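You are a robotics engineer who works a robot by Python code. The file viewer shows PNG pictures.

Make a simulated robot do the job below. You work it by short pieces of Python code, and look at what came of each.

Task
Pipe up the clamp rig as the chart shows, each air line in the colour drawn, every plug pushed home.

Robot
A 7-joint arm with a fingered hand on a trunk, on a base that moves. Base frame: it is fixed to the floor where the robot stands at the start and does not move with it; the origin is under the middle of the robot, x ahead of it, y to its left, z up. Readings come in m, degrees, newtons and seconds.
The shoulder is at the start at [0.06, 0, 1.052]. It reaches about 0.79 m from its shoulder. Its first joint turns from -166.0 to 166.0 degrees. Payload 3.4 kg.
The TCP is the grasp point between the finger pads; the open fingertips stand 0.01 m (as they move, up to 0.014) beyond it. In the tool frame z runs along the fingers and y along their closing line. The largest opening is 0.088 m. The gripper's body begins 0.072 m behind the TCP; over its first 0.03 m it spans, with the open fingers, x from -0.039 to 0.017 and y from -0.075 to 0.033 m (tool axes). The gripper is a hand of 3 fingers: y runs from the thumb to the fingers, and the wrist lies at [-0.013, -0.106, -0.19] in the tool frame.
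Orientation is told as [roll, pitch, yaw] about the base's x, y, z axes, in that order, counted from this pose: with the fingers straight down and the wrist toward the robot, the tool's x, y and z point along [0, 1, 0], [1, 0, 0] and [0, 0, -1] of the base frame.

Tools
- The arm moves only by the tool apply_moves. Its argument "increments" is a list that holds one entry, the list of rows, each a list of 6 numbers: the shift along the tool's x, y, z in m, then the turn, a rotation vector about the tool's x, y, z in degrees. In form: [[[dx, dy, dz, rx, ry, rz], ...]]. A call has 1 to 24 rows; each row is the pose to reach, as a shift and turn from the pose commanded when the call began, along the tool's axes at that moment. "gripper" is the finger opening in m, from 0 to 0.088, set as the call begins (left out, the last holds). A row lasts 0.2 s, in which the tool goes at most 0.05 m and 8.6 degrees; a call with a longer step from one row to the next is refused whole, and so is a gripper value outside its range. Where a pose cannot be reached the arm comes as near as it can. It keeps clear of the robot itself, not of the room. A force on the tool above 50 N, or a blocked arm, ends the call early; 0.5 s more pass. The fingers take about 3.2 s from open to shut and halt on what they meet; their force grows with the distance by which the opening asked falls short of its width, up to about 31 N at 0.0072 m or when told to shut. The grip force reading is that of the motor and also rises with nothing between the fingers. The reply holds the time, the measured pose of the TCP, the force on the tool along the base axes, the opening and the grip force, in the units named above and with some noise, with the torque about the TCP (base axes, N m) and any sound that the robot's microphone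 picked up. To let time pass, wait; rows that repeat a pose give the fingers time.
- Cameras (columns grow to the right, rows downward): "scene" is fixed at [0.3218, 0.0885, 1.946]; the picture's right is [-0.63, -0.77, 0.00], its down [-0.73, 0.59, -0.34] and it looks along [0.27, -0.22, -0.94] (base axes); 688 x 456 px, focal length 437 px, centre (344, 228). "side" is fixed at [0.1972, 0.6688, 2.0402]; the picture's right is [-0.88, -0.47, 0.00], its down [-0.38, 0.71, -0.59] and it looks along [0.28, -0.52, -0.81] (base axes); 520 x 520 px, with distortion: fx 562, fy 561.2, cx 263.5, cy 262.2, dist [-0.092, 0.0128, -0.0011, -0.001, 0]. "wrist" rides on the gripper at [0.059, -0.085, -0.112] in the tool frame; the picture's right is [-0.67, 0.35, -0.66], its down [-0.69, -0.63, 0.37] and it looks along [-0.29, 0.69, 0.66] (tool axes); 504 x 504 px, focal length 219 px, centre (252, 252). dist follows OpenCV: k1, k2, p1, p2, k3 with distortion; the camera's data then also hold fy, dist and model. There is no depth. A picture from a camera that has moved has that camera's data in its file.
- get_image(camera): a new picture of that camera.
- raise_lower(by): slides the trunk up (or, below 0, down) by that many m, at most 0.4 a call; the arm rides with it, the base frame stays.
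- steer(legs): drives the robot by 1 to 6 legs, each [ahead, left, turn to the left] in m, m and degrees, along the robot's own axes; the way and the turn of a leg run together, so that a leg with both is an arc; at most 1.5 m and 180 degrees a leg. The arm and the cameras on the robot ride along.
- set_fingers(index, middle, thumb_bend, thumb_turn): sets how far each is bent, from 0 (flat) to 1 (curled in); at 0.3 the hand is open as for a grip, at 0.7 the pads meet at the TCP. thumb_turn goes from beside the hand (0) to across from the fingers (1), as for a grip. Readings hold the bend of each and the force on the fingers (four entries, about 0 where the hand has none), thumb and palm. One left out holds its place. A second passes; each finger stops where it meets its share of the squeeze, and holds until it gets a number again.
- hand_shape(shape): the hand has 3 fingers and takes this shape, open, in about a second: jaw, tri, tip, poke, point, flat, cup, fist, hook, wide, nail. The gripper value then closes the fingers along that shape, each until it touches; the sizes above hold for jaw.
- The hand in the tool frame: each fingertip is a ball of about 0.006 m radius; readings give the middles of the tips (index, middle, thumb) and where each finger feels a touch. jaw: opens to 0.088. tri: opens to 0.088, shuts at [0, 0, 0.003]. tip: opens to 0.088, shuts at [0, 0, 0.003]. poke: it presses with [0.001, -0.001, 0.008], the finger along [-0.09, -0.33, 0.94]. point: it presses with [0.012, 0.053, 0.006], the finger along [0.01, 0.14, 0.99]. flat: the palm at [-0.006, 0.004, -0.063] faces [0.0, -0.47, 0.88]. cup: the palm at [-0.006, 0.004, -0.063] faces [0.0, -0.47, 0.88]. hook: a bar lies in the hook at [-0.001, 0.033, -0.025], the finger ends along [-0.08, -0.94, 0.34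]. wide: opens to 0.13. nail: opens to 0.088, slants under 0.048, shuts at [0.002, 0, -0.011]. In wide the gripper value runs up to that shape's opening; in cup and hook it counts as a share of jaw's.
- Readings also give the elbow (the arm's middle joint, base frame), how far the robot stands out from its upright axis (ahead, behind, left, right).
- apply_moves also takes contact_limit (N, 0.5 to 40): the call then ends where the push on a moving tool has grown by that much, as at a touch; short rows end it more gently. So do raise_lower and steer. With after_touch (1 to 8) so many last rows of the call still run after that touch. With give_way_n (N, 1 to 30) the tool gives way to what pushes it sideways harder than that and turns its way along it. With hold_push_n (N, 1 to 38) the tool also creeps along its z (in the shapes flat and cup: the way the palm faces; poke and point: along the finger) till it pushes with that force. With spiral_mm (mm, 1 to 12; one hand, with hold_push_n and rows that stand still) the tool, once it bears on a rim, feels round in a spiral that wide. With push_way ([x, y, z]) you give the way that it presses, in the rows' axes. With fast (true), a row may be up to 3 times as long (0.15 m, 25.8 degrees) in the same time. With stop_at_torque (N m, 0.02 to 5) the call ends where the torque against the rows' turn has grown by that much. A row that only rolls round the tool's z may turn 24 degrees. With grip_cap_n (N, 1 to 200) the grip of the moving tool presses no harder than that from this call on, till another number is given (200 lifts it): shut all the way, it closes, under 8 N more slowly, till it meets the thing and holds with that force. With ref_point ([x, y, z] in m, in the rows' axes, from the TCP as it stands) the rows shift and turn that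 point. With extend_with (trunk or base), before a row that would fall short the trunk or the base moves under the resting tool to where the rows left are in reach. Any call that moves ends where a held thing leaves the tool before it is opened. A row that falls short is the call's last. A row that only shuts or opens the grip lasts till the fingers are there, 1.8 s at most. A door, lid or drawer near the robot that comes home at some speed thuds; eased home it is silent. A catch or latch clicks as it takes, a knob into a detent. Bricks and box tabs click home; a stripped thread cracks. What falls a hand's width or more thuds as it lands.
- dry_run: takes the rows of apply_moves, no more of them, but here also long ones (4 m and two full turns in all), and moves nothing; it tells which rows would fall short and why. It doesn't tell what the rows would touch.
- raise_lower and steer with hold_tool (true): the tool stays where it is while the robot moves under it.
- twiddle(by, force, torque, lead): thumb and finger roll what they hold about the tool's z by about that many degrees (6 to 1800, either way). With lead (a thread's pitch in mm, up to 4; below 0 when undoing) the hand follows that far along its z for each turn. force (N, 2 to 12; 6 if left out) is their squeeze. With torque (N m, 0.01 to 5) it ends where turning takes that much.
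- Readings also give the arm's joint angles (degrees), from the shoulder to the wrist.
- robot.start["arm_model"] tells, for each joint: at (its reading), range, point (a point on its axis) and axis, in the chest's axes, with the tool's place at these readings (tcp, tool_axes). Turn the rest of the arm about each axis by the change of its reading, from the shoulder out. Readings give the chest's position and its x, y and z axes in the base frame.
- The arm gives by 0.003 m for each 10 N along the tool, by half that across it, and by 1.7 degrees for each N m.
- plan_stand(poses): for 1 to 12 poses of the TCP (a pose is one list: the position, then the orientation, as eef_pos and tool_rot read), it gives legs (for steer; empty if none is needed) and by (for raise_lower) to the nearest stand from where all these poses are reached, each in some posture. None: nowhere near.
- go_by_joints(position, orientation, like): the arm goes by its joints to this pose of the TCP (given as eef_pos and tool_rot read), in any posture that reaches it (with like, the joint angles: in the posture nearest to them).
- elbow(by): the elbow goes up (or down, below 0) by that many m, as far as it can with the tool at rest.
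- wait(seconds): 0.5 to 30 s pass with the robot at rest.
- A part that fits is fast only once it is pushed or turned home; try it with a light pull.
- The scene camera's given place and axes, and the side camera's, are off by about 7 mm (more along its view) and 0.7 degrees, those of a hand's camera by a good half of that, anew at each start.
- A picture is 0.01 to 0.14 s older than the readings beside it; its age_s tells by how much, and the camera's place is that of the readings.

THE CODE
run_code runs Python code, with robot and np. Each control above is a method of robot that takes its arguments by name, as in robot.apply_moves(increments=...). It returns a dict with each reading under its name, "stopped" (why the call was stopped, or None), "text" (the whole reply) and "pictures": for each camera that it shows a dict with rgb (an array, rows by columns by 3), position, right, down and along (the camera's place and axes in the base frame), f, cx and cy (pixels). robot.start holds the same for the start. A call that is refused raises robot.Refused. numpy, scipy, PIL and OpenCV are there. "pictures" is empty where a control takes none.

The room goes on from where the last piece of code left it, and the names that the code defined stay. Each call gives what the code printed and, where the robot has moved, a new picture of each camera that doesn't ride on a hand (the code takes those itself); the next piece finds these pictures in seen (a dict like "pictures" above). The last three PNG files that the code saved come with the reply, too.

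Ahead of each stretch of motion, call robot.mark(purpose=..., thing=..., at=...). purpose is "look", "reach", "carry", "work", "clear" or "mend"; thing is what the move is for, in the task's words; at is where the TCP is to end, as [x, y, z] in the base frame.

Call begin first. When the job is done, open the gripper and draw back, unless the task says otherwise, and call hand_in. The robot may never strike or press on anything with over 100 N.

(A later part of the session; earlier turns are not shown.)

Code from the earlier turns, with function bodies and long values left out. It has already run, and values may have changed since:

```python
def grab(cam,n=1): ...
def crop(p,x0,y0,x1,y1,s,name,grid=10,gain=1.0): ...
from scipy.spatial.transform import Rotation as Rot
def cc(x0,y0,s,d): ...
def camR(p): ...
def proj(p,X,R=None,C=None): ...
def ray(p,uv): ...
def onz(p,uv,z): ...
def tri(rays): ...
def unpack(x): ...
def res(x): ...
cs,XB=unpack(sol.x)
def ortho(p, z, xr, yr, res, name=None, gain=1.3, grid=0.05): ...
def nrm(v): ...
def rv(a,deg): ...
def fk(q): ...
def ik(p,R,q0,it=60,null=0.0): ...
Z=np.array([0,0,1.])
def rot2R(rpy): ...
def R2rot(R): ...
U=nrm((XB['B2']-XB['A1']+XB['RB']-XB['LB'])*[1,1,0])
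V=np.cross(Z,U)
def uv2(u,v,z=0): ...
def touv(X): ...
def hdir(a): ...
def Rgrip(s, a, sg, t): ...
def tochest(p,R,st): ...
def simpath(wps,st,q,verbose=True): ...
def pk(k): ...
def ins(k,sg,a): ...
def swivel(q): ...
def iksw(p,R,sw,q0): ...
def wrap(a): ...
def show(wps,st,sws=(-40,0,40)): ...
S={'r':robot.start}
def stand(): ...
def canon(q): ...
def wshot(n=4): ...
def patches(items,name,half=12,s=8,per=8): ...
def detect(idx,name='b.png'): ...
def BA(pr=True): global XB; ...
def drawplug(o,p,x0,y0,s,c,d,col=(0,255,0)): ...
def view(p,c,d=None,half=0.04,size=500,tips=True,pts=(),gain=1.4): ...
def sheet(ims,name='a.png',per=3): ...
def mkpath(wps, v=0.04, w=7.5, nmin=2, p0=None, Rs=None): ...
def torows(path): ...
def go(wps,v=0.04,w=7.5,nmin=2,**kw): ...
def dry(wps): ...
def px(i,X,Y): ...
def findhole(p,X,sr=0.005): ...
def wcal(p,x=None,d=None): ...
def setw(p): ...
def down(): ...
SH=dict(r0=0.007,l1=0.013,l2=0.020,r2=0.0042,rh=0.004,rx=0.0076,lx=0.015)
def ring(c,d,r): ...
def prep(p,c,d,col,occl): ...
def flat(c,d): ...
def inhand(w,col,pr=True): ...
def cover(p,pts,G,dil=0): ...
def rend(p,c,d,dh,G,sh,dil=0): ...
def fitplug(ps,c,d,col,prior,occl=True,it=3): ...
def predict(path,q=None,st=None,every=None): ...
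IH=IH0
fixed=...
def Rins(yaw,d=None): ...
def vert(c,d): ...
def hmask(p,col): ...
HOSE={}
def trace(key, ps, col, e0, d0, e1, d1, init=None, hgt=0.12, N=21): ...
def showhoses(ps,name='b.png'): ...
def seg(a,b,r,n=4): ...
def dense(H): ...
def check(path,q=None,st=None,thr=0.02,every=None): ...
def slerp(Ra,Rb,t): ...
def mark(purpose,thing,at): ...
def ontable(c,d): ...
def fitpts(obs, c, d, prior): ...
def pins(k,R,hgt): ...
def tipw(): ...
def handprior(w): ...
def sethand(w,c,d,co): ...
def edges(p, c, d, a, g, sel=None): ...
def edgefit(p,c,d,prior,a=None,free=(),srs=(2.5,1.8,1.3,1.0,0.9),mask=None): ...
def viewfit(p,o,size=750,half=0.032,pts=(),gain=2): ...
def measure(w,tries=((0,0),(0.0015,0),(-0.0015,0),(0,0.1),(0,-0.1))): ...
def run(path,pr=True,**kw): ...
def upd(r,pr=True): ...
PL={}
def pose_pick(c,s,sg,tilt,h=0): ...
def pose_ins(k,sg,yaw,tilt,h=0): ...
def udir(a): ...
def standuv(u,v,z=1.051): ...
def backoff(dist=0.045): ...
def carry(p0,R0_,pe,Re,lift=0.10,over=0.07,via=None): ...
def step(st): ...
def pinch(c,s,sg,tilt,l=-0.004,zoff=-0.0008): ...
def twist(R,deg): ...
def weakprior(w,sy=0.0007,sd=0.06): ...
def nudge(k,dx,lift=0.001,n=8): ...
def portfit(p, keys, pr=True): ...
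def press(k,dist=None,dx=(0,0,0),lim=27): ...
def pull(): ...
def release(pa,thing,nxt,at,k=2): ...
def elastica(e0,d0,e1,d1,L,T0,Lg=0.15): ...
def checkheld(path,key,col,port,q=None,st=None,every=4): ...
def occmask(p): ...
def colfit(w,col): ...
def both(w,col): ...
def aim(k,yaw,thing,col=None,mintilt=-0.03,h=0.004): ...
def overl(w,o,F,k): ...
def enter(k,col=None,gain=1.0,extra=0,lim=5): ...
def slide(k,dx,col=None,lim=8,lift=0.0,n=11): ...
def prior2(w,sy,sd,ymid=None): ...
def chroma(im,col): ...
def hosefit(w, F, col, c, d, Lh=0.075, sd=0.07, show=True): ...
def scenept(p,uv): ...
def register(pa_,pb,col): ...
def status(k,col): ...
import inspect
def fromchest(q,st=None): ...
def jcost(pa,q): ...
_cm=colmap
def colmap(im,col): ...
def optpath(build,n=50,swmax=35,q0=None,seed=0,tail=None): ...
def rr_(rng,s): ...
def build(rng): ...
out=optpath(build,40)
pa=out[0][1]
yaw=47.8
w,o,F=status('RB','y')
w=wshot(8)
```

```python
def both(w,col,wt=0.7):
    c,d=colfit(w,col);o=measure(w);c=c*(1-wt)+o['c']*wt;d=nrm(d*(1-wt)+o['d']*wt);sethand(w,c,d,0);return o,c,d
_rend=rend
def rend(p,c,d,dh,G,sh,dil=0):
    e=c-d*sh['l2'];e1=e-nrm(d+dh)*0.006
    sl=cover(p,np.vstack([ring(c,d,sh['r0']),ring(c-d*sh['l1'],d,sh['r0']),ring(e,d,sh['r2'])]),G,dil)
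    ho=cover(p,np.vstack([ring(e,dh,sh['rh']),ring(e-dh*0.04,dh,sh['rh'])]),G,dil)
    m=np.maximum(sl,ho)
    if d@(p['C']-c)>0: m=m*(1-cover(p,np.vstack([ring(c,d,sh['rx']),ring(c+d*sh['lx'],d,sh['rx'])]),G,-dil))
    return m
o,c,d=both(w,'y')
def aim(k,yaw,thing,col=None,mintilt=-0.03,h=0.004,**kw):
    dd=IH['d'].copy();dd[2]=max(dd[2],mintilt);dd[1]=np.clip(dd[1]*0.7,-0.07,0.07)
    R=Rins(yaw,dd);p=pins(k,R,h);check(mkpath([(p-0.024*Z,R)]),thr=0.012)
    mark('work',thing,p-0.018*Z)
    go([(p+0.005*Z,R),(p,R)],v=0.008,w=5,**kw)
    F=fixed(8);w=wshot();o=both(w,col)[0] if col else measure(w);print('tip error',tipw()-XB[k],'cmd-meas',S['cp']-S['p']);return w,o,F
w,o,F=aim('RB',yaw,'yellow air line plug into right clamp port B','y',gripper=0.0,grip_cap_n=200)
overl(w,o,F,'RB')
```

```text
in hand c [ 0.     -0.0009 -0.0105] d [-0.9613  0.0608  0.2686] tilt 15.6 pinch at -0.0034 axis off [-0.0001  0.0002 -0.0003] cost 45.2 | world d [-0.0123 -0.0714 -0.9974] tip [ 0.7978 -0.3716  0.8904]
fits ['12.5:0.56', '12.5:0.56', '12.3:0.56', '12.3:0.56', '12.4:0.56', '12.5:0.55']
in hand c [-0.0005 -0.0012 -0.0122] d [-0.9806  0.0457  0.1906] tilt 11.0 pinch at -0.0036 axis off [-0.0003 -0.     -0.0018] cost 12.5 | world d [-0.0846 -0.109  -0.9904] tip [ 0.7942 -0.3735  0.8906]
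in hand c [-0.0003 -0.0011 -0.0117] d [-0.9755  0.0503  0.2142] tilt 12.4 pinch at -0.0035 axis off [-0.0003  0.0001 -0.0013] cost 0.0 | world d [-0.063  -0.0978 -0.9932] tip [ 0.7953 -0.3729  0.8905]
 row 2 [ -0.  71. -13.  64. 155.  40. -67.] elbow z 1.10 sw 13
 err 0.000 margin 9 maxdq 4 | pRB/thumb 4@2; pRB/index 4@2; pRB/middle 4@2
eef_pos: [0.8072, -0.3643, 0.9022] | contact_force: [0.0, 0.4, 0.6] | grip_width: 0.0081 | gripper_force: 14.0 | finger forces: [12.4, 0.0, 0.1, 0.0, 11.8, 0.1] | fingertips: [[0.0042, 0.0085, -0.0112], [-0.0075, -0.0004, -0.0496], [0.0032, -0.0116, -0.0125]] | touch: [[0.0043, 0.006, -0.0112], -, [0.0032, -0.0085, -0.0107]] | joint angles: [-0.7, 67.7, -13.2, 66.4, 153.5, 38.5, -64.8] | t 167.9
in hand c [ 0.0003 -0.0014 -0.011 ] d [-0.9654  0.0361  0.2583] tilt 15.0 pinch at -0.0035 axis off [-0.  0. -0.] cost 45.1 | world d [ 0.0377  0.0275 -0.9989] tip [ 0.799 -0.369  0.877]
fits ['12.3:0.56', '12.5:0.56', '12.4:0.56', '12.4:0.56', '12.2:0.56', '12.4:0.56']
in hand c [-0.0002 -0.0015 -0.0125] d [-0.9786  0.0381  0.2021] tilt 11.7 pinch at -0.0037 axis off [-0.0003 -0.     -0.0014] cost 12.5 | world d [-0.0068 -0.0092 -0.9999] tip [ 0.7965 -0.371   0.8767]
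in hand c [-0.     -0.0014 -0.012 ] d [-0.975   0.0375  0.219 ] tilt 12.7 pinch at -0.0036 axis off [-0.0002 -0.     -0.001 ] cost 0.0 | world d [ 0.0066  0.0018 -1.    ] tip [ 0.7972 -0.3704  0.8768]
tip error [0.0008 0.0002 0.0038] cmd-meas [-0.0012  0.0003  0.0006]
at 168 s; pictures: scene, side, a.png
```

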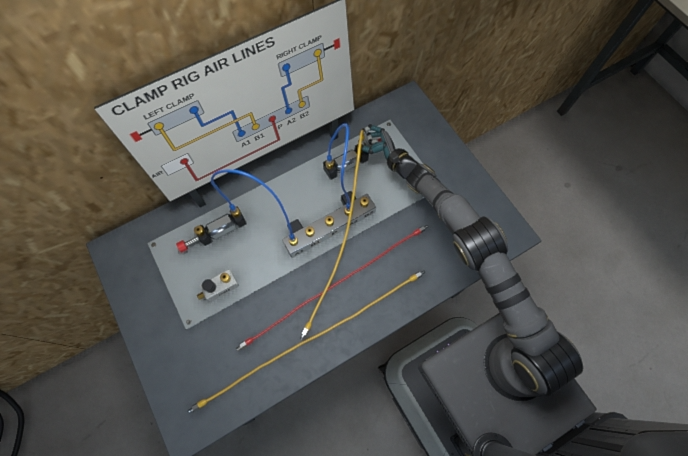

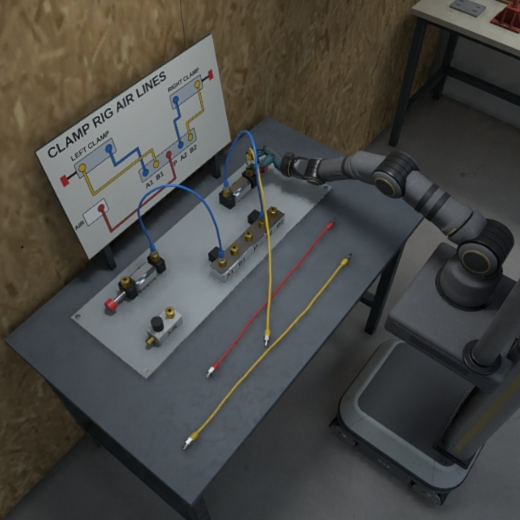

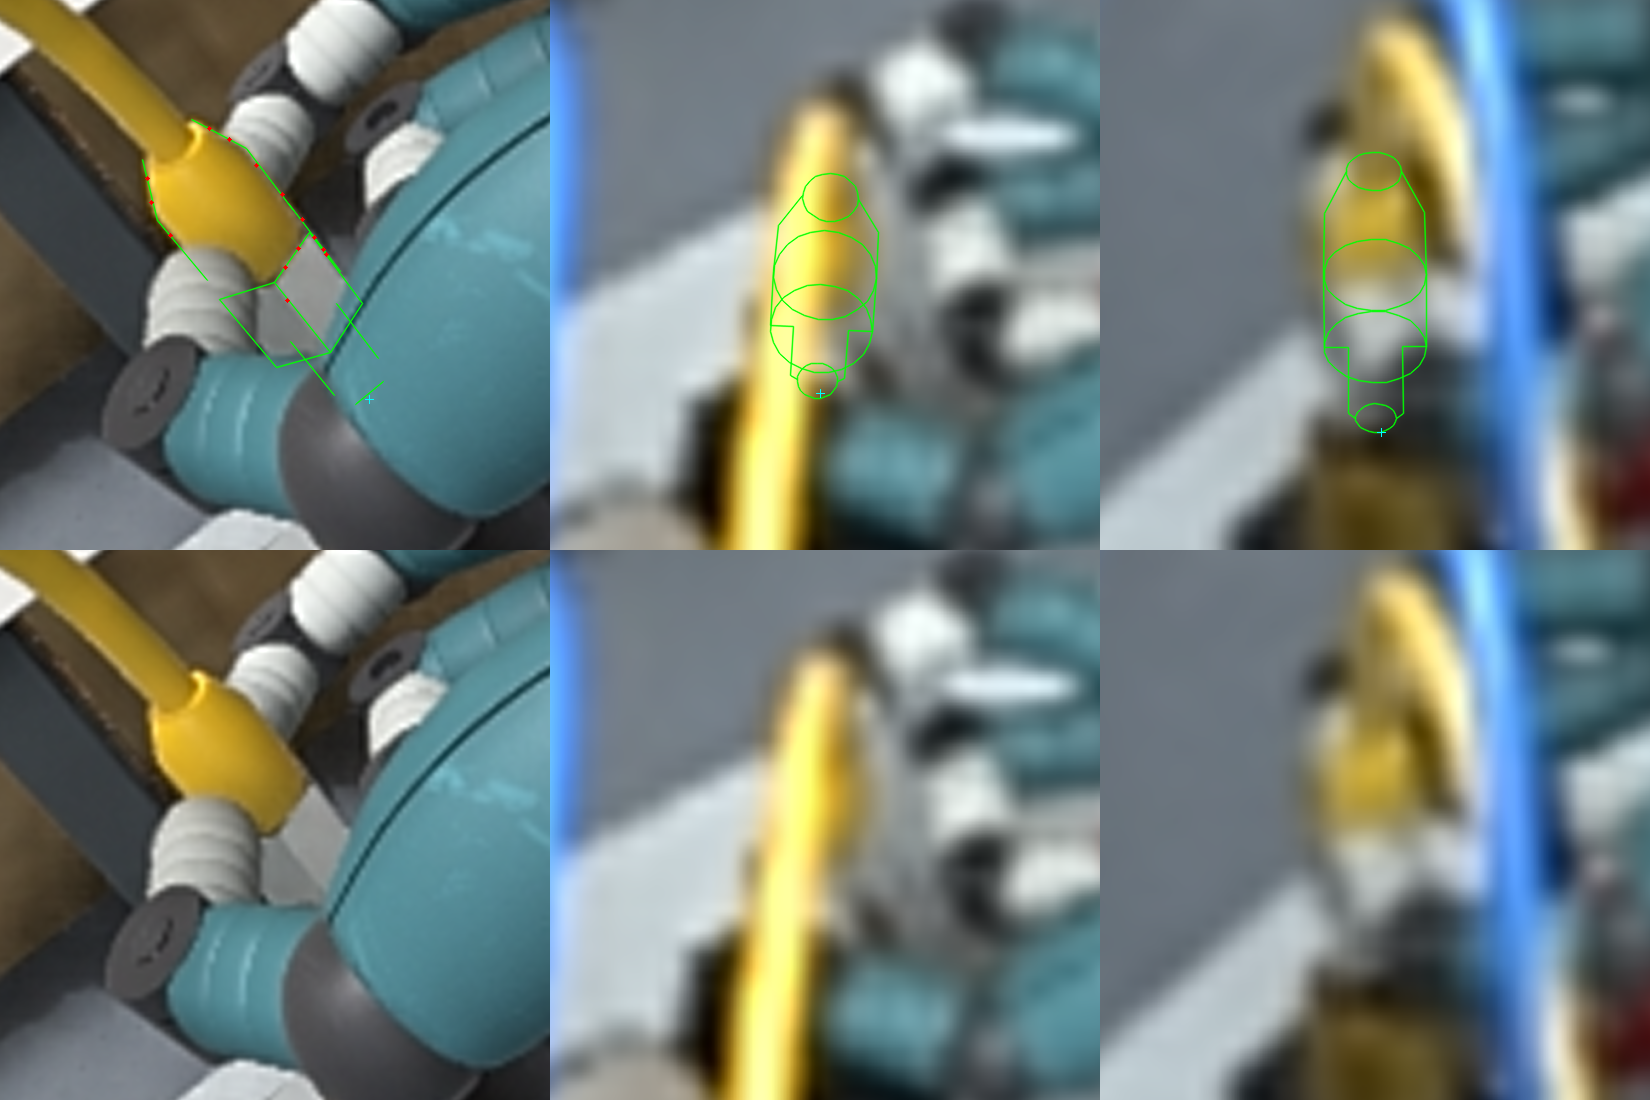

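```python
w,o,F=enter('RB','y',gain=0,extra=np.array([-0.0005,-0.0005,0]),lim=3);overl(w,o,F,'RB');print(S['r']['stopped'],S['cp']-S['p'])
```

```text
eef_pos: [0.807, -0.3646, 0.897] | contact_force: [-0.7, 0.0, 0.7] | grip_width: 0.0086 | gripper_force: 18.3 | finger forces: [15.2, 0.1, 0.1, 0.0, 15.5, 0.0] | fingertips: [[0.0057, 0.0089, -0.0107], [-0.0073, -0.0013, -0.049], [0.004, -0.0121, -0.0122]] | touch: [[0.0058, 0.0055, -0.0119], -, [0.0037, -0.0082, -0.0117]] | joint angles: [-0.6, 68.2, -13.2, 66.2, 153.6, 38.7, -65.1] | stopped in row 7: the force on the tool changed by as much as was asked; the commanded pose now lies on the row's line, as far along as the tool got | t 169.8
rigid tip [ 0.0005 -0.0002 -0.0014]
in hand c [ 0.0014 -0.0014 -0.0118] d [-0.9349  0.0424  0.3525] tilt 20.6 pinch at -0.0031 axis off [-0.0006  0.     -0.0015] cost 39.8 | world d [ 0.1184  0.0815 -0.9896] tip [ 0.8006 -0.3682  0.8732]
fits ['11.8:0.59', '11.8:0.59', '11.7:0.59', '11.7:0.59', '11.5:0.59', '11.6:0.59']
in hand c [ 0.0004 -0.0014 -0.0131] d [-0.9618  0.0285  0.2722] tilt 15.8 pinch at -0.0038 axis off [-0.0007  0.0001 -0.0026] cost 11.8 | world d [ 0.0431  0.0413 -0.9982] tip [ 0.7974 -0.3702  0.8723]
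in hand c [ 0.0007 -0.0014 -0.0127] d [-0.9545  0.0327  0.2965] tilt 17.2 pinch at -0.0036 axis off [-0.0007  0.0001 -0.0023] cost 0.0 | world d [ 0.0657  0.0534 -0.9964] tip [ 0.7984 -0.3696  0.8726]
tip error [ 0.0019  0.001  -0.0004]
stopped in row 7: the force on the tool changed by as much as was asked; the commanded pose now lies on the row's line, as far along as the tool got [0. 0. 0.]
at 171 s; pictures: scene, side, a.png
```

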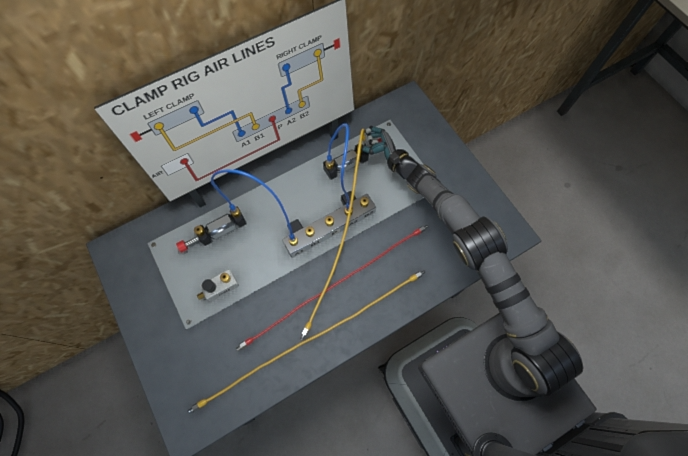

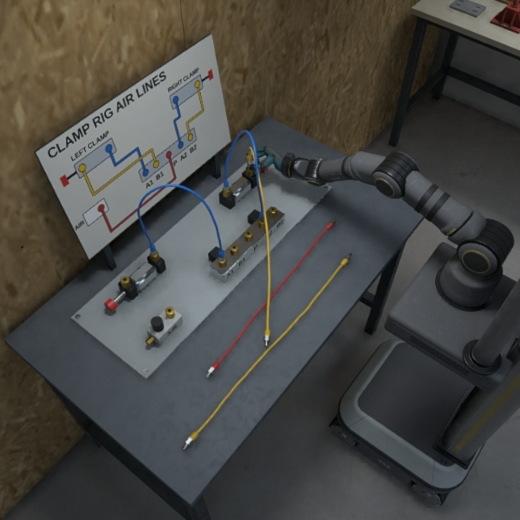

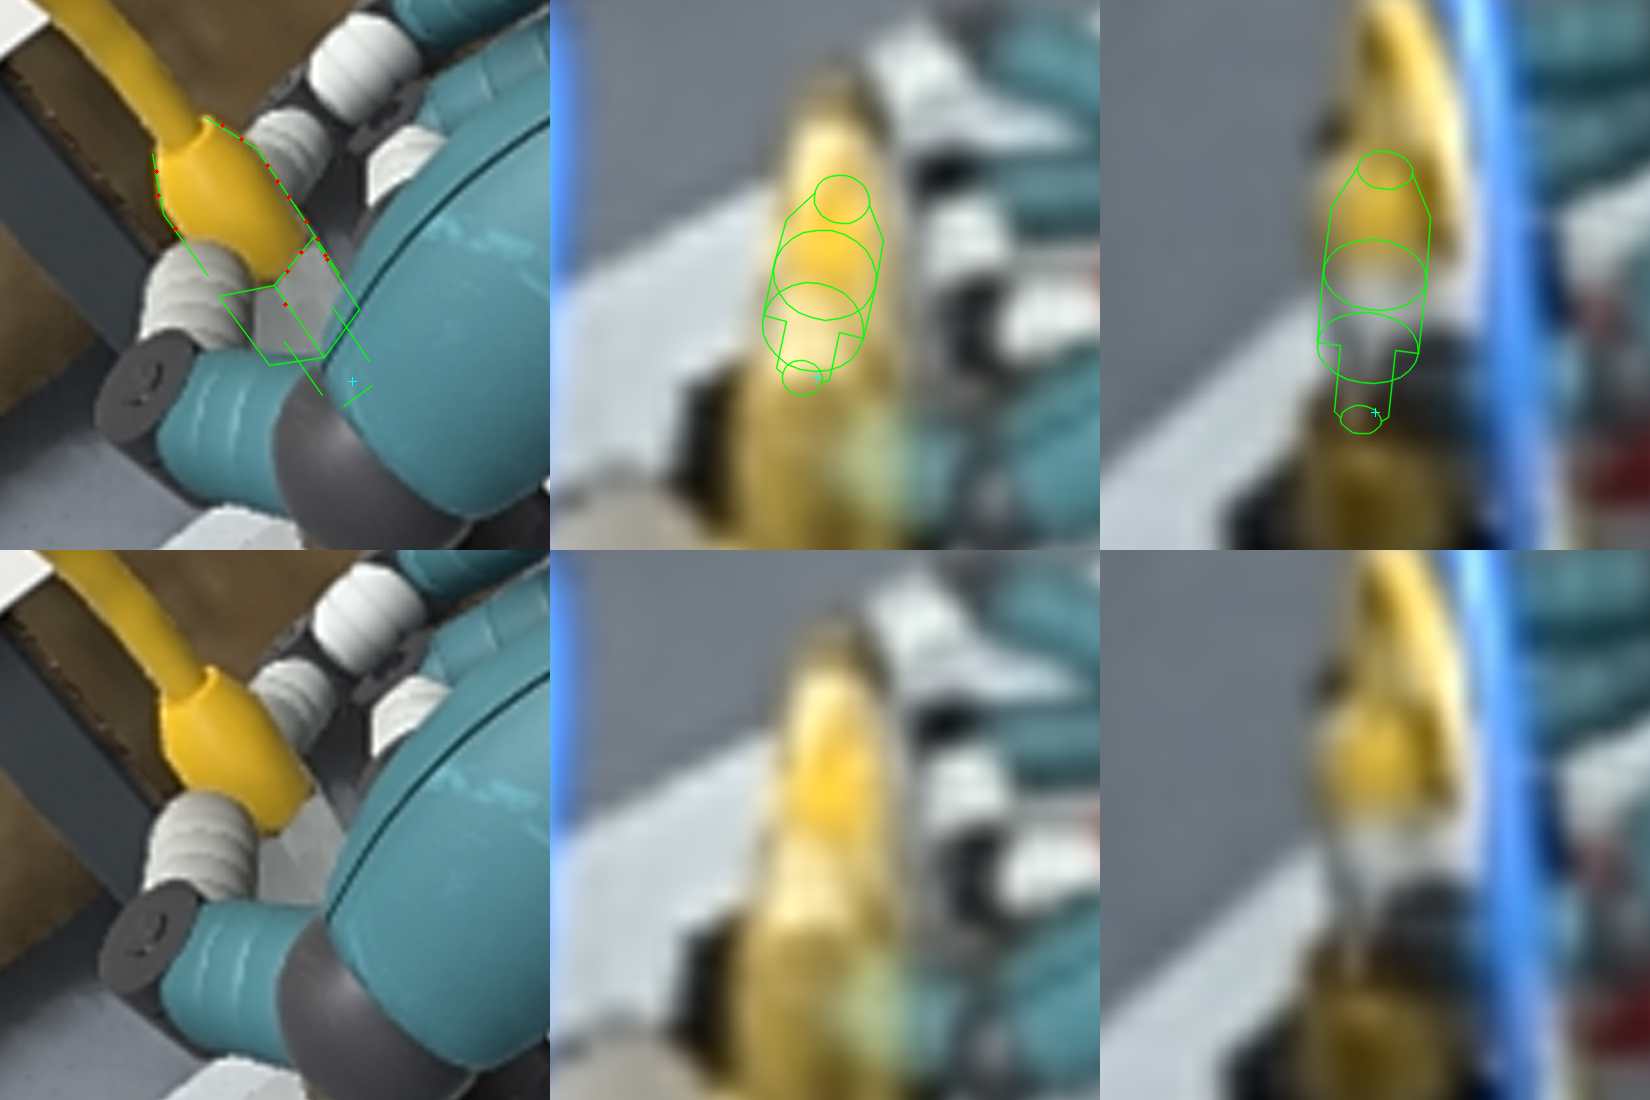

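```python
wa=w
p=S['cp'].copy()
run([(p-0.001*i*Z,S['cR']) for i in range(1,6)],contact_limit=2.5)
w,o,F=status('RB','y');overl(w,o,F,'RB');print(S['p']-p)
```

```text
eef_pos: [0.8076, -0.3651, 0.8946] | contact_force: [-1.7, -0.2, 0.6] | grip_width: 0.0087 | gripper_force: 18.7 | finger forces: [14.8, 0.1, 0.0, 0.0, 15.7, 0.0] | fingertips: [[0.0054, 0.0086, -0.0115], [-0.0073, -0.0013, -0.049], [0.0052, -0.0112, -0.0119]] | touch: [[0.0051, 0.0065, -0.0108], -, [0.005, -0.0079, -0.0111]] | joint angles: [-0.5, 69.1, -13.2, 65.2, 153.7, 38.5, -65.1] | stopped in row 5: the force on the tool changed by as much as was asked; the commanded pose now lies on the row's line, as far along as the tool got | t 172.3
in hand c [ 0.0021 -0.0012 -0.0116] d [-0.9688 -0.0102  0.2476] tilt 14.3 pinch at -0.0031 axis off [-0.0002  0.0001 -0.0007] cost 28.3 | world d [-0.0008  0.0563 -0.9984] tip [ 0.7983 -0.3693  0.8712]
fits ['12.3:0.51', '12.3:0.51', '12.2:0.51', '12.2:0.51', '12.1:0.51', '12.2:0.51']
in hand c [ 0.0015 -0.0011 -0.013 ] d [-0.9836 -0.0094  0.1803] tilt 10.4 pinch at -0.0035 axis off [-0.0004  0.0002 -0.002 ] cost 12.3 | world d [-0.0548  0.0135 -0.9984] tip [ 0.7956 -0.3715  0.8709]
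in hand c [ 0.0017 -0.0012 -0.0126] d [-0.9796 -0.0096  0.2006] tilt 11.6 pinch at -0.0034 axis off [-0.0003  0.0002 -0.0016] cost 0.0 | world d [-0.0387  0.0264 -0.9989] tip [ 0.7964 -0.3709  0.871 ]
tip error [-0.     -0.0003 -0.002 ]
[ 0.0006 -0.0005 -0.0024]
at 172 s; pictures: scene, side, a.png
```

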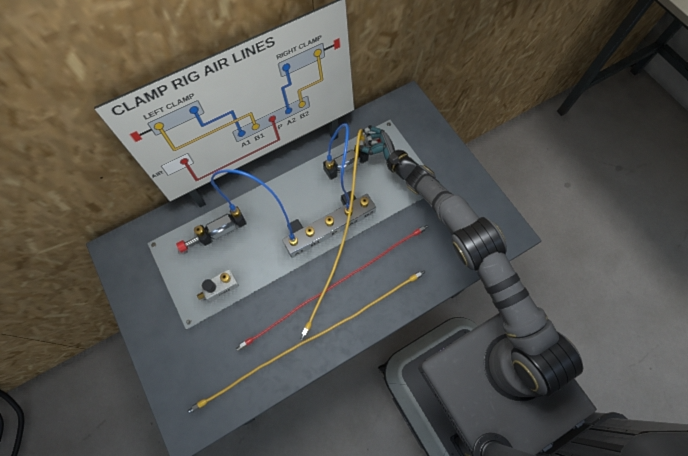

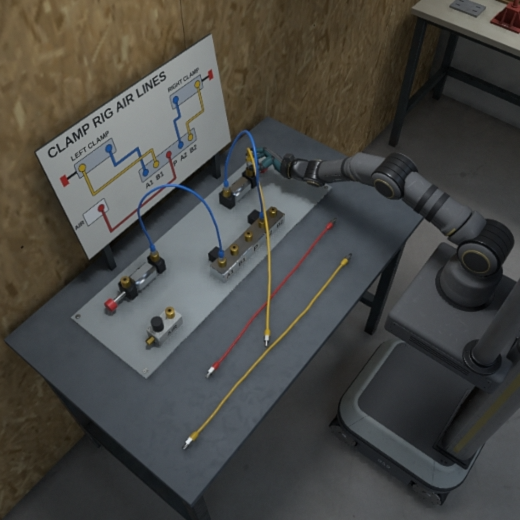

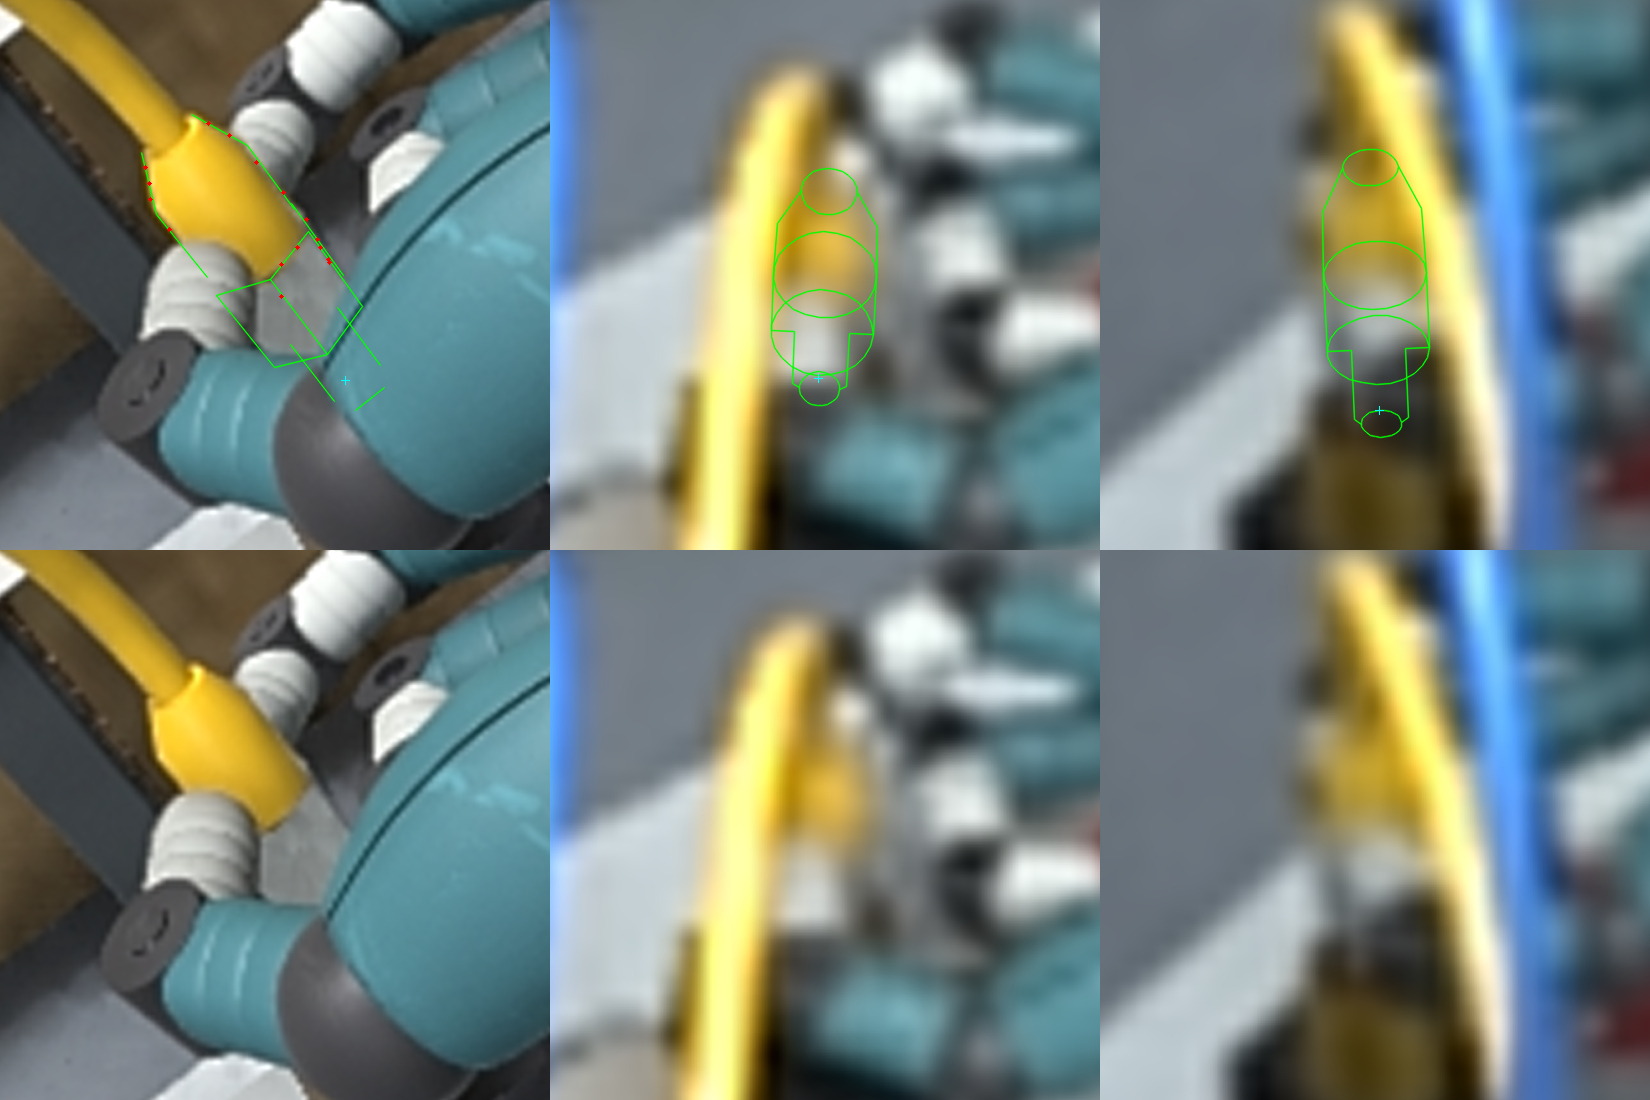

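```python
p=S['cp'].copy()
sn=press('RB',dist=0.011,dx=(-0.0016,0.0004,0),lim=7)
w,o,F=status('RB','y');overl(w,o,F,'RB');print(sn,S['p']-p)
```

```text
eef_pos: [0.8066, -0.3648, 0.8911] | contact_force: [-0.9, 1.1, 0.5] | grip_width: 0.0081 | gripper_force: 31.1 | finger forces: [26.9, 0.1, 0.0, 0.0, 26.4, 0.1] | fingertips: [[0.0029, 0.0088, -0.0114], [-0.0073, -0.0013, -0.049], [0.0025, -0.0107, -0.0117]] | touch: [[0.0032, 0.0075, -0.0107], -, [0.0045, -0.0071, -0.0121]] | joint angles: [-0.5, 69.3, -13.1, 65.6, 154.2, 39.0, -65.7] | stopped in row 6: the force on the tool changed by as much as was asked; the commanded pose now lies on the row's line, as far along as the tool got | t 174.0
in hand c [ 0.0009 -0.0006 -0.0122] d [-0.9676 -0.028   0.251 ] tilt 14.5 pinch at -0.0016 axis off [-0.0003  0.0004 -0.001 ] cost 66.9 | world d [-0.0089  0.0726 -0.9973] tip [ 0.7968 -0.3696  0.8667]
fits ['13.2:0.52', '13.1:0.52', '13.0:0.52', '13.1:0.52', '13.1:0.52', '13.1:0.52']
in hand c [ 0.0002 -0.0007 -0.0134] d [-0.9769 -0.0324  0.2113] tilt 12.2 pinch at -0.0020 axis off [-0.0005  0.0003 -0.0023] cost 13.2 | world d [-0.0438  0.0511 -0.9977] tip [ 0.7947 -0.3708  0.8663]
in hand c [ 0.0004 -0.0007 -0.013 ] d [-0.9743 -0.0311  0.2232] tilt 12.9 pinch at -0.0019 axis off [-0.0004  0.0003 -0.0019] cost 0.0 | world d [-0.0333  0.0576 -0.9978] tip [ 0.7953 -0.3705  0.8664]
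tip error [-0.0012  0.0001 -0.0066]
False [-0.001   0.0003 -0.0035]
at 174 s; pictures: scene, side, a.png
```

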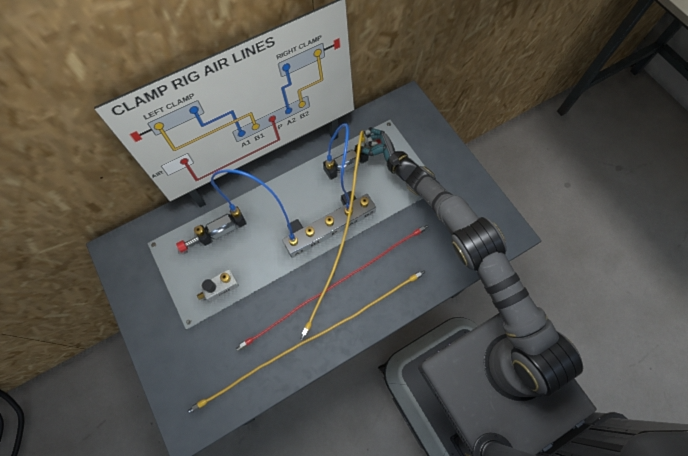

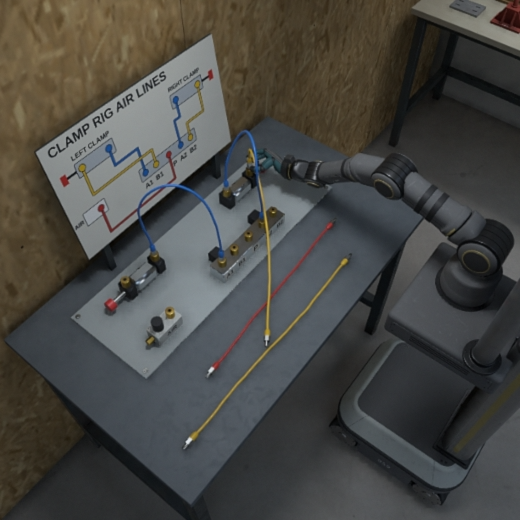

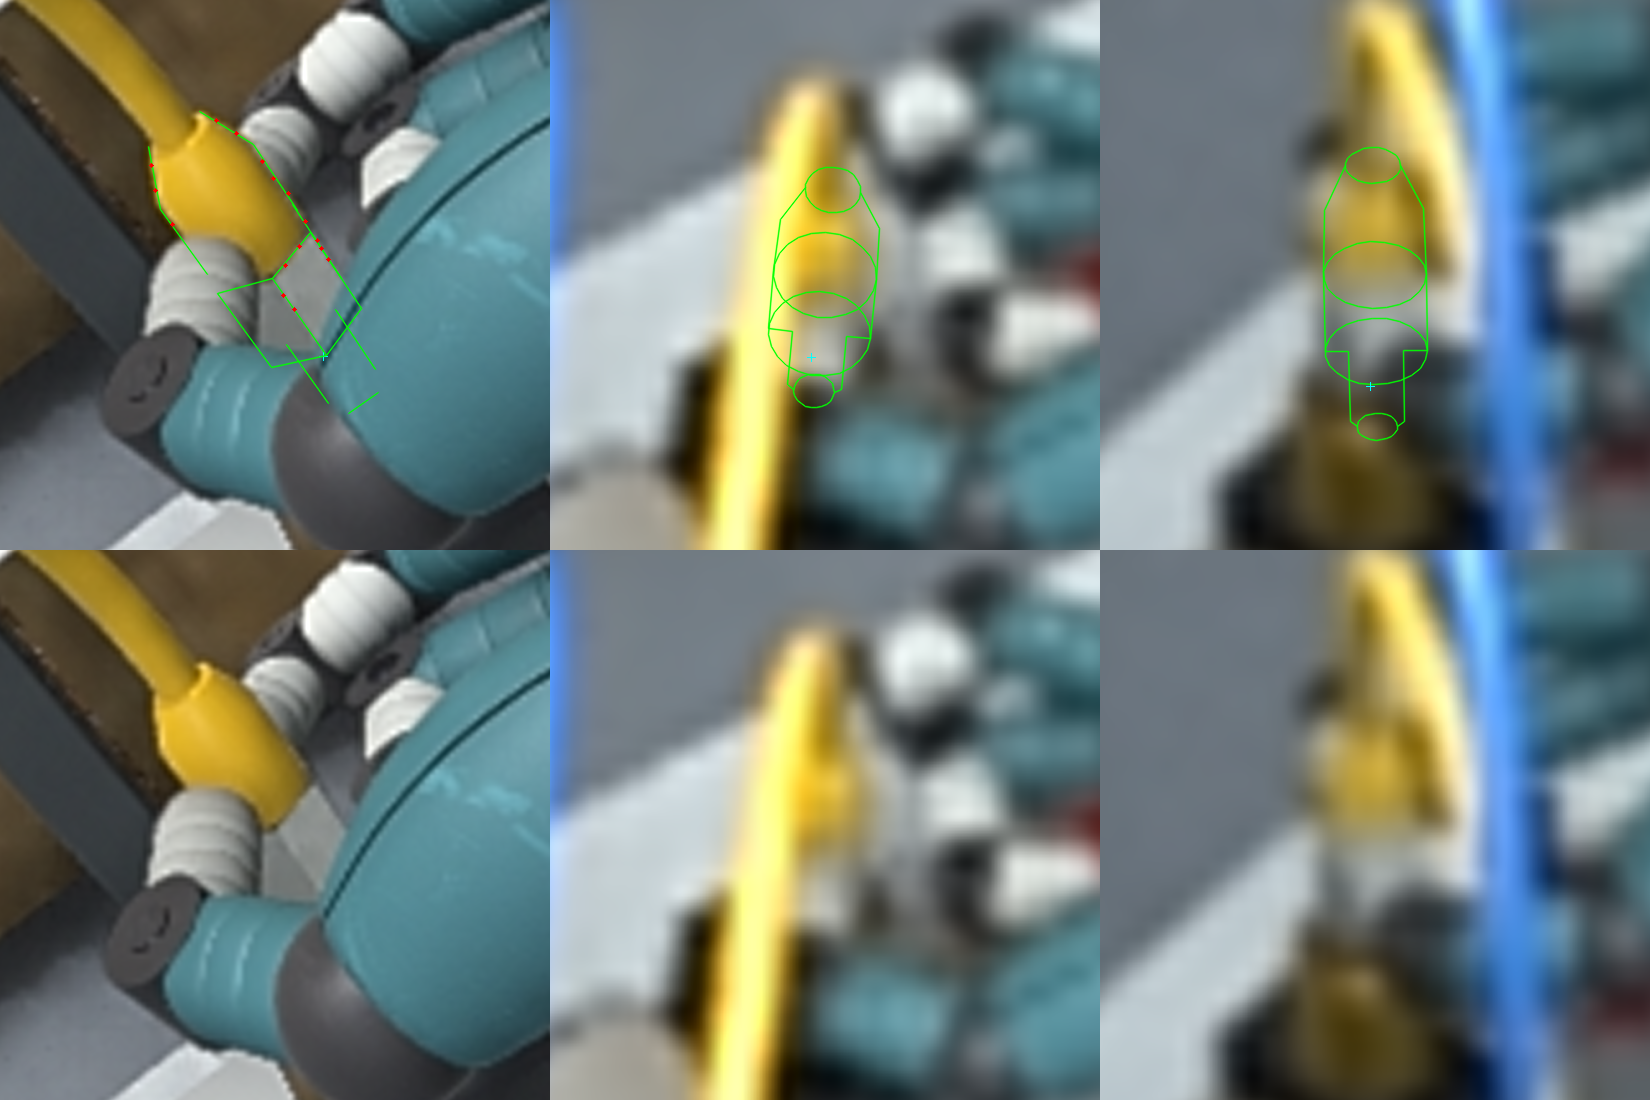

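```python
def pull(k=1500):
    p=S['cp']+(S['r']['contact_force'][2]+5)/k*Z
    return run(mkpath([(p,S['cR'])],v=0.007)+[(p,S['cR'])]*2)
sn=press('RB',dist=0.023,dx=(-0.0008,0.0012,0))
print('snap',sn)
if sn: r=pull()
w,o,F=status('RB','y');overl(w,o,F,'RB')
```

```text
eef_pos: [0.8062, -0.3635, 0.8766] | contact_force: [3.9, -1.9, 16.4] | grip_width: 0.0084 | gripper_force: 30.4 | finger forces: [31.6, 0.1, 0.0, 0.0, 26.6, 0.0] | fingertips: [[0.0029, 0.0088, -0.0114], [-0.0063, -0.0009, -0.05], [0.0058, -0.0101, -0.0131]] | touch: [[0.0028, 0.0069, -0.0118], -, [0.0057, -0.0069, -0.013]] | joint angles: [-0.3, 72.4, -13.0, 63.3, 155.5, 40.2, -66.9] | heard: snap | t 176.8
snap True
eef_pos: [0.8046, -0.3636, 0.88] | contact_force: [5.6, -0.9, -5.1] | mean force: [5.12, -1.08, -4.01] | grip_width: 0.0071 | gripper_force: 30.8 | finger forces: [28.5, 0.0, 0.1, 0.1, 24.5, 0.0] | fingertips: [[0.0016, 0.0102, -0.0096], [-0.0063, -0.0009, -0.05], [0.003, -0.0104, -0.013]] | touch: [[0.0025, 0.0066, -0.0108], -, [0.0036, -0.0064, -0.0122]] | joint angles: [-0.5, 70.4, -12.9, 65.5, 154.9, 39.7, -66.5] | t 178.1
in hand c [ 0.0057  0.0001 -0.0128] d [-0.9817 -0.0449  0.1852] tilt 10.7 pinch at 0.0036 axis off [-0.0002  0.     -0.0008] cost 66.8 | world d [-0.0773  0.0453 -0.996 ] tip [ 0.7938 -0.3695  0.8605]
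fits ['17.6:0.43', '17.4:0.43', '17.5:0.43', '17.6:0.43', '17.5:0.44', '17.7:0.44']
in hand c [ 0.0049  0.0001 -0.0136] d [-0.9885 -0.0533  0.1413] tilt 8.1 pinch at 0.0029 axis off [-0.0003  0.     -0.0019] cost 17.7 | world d [-0.1174  0.0248 -0.9928] tip [ 0.7919 -0.3707  0.8599]
in hand c [ 0.0051  0.0001 -0.0134] d [-0.9867 -0.0507  0.1545] tilt 8.9 pinch at 0.0031 axis off [-0.0002  0.     -0.0016] cost 0.0 | world d [-0.1054  0.031  -0.9939] tip [ 0.7924 -0.3703  0.8601]
tip error [-0.004   0.0002 -0.0129]
at 178 s; pictures: scene, side, a.png
```

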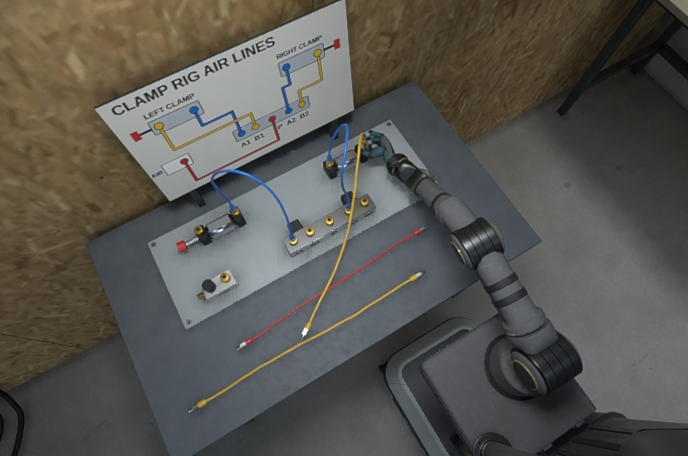

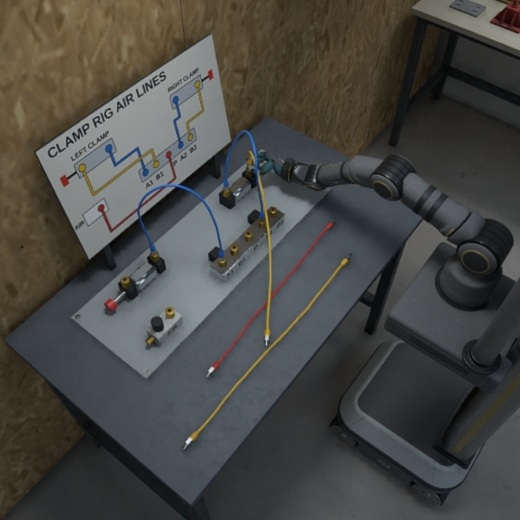

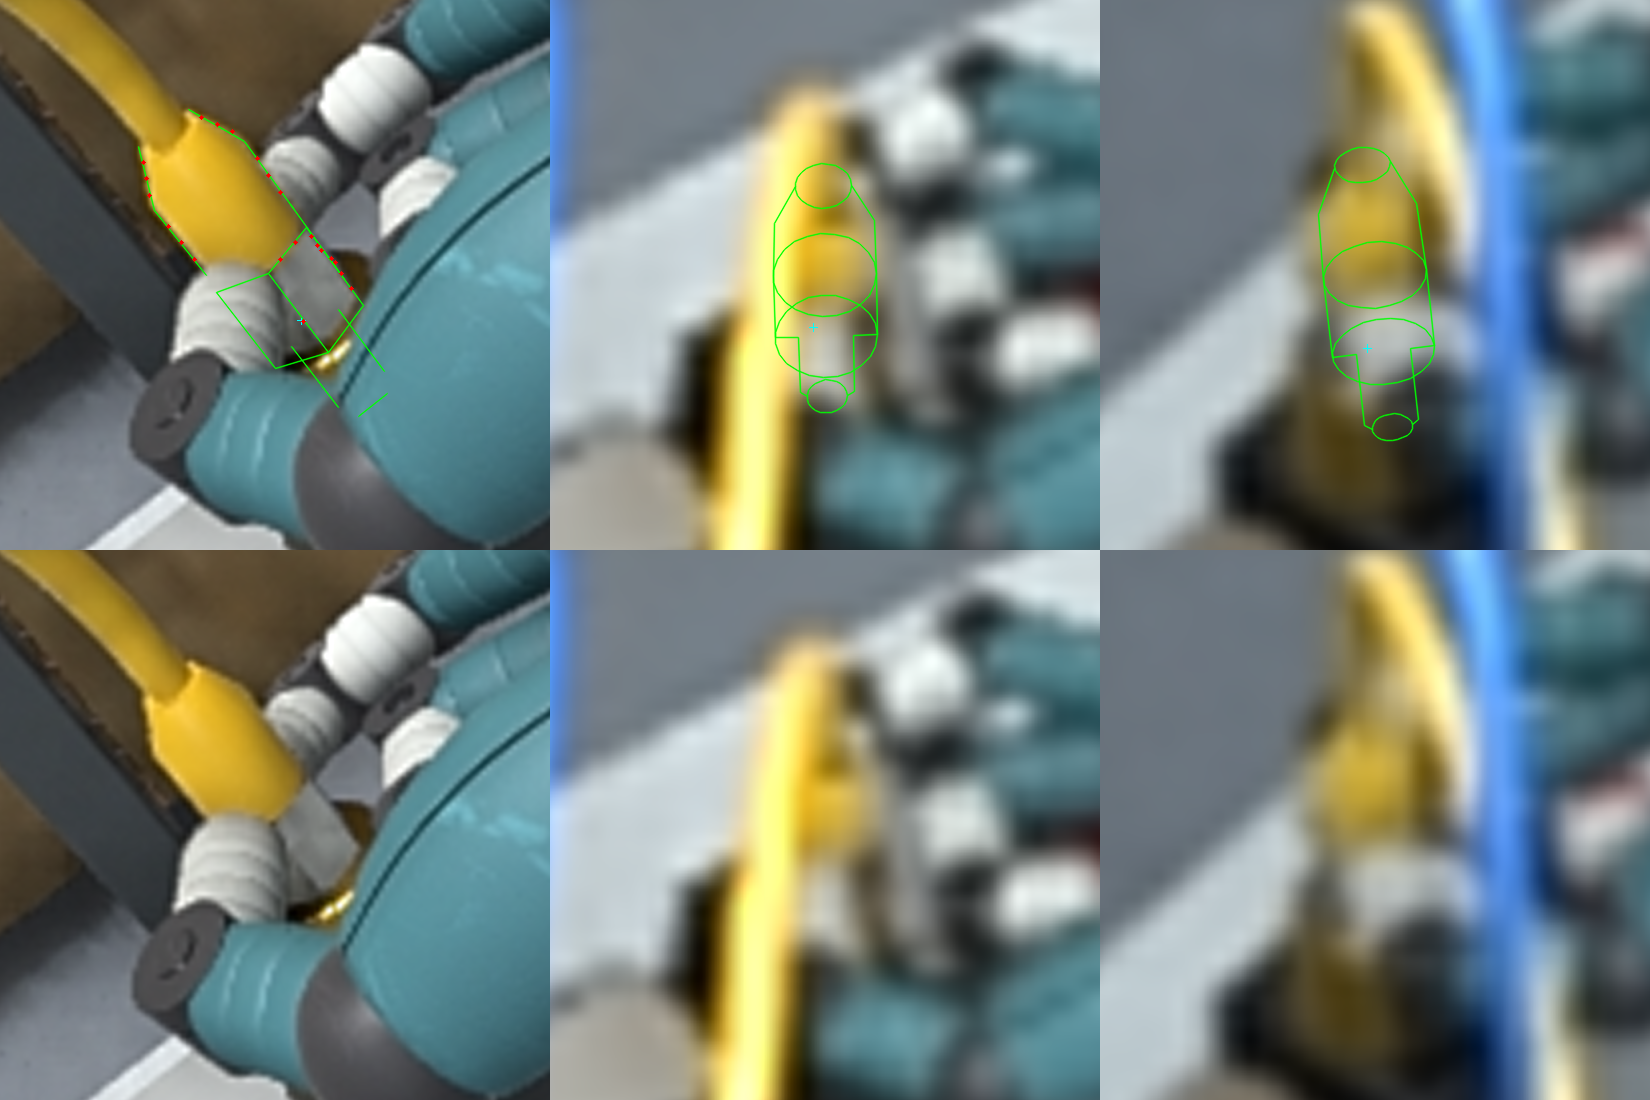

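```python
F=fixed(8)
_cm2=colmap
def colmap(im,col):
    if col=='yf': return _cm(im,'y')
    return _cm2(im,col)
c0=onz(F[0],np.array([306.,330.]),0.807);print(touv(c0),touv(onz(F[1],np.array([267.,338.]),0.807)))
s0=-udir(35);DZ=0
c,s,co=fitplug(F,c0,s0,'yf',ontable,occl=False);print(touv(c),s,np.degrees(np.arctan2(-s@V,-s@U)),co)
PL['Y1L']=(c,s)
trace('Y1',F,'y',XB['RB']+0.014*Z,-Z,c,s,hgt=0.07);showhoses(F)
print(np.array([touv(x) for x in HOSE['Y1']]))
sheet([view(p,c,s,half=0.07,size=550,tips=False) for p in F]+[view(p,c,None,half=0.07,size=550,tips=False) for p in F],per=2)
```

```text
[-0.1928 -0.2119  0.807 ] [-0.194  -0.2137  0.807 ]
[-0.1889 -0.2107  0.8071] [-0.4525  0.8918 -0.0067] 36.50478912004512 3.9298641762322717
Y1 cost 31 top 0.980
[[ 0.192   0.1497  0.867 ]
 [ 0.192   0.1497  0.9075]
 [ 0.1867  0.1427  0.9356]
 [ 0.1744  0.1298  0.959 ]
 [ 0.1573  0.1116  0.9743]
 [ 0.1384  0.0897  0.9798]
 [ 0.1211  0.0662  0.9753]
 [ 0.1057  0.0436  0.9641]
 [ 0.0904  0.0233  0.9492]
 [ 0.0752  0.0045  0.9323]
 [ 0.0603 -0.0138  0.9147]
 [ 0.0448 -0.0316  0.897 ]
 [ 0.0283 -0.0492  0.88  ]
 [ 0.0104 -0.0664  0.8642]
 [-0.0091 -0.0833  0.85  ]
 [-0.0302 -0.0998  0.8378]
 [-0.0525 -0.1163  0.8277]
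 [-0.0758 -0.1326  0.8199]
 [-0.0997 -0.1487  0.8141]
 [-0.124  -0.1649  0.8104]
 [-0.1483 -0.1815  0.8082]
 [-0.1724 -0.1985  0.8072]
 [-0.2049 -0.2226  0.807 ]]
at 178 s; pictures: b.png, a.png
```

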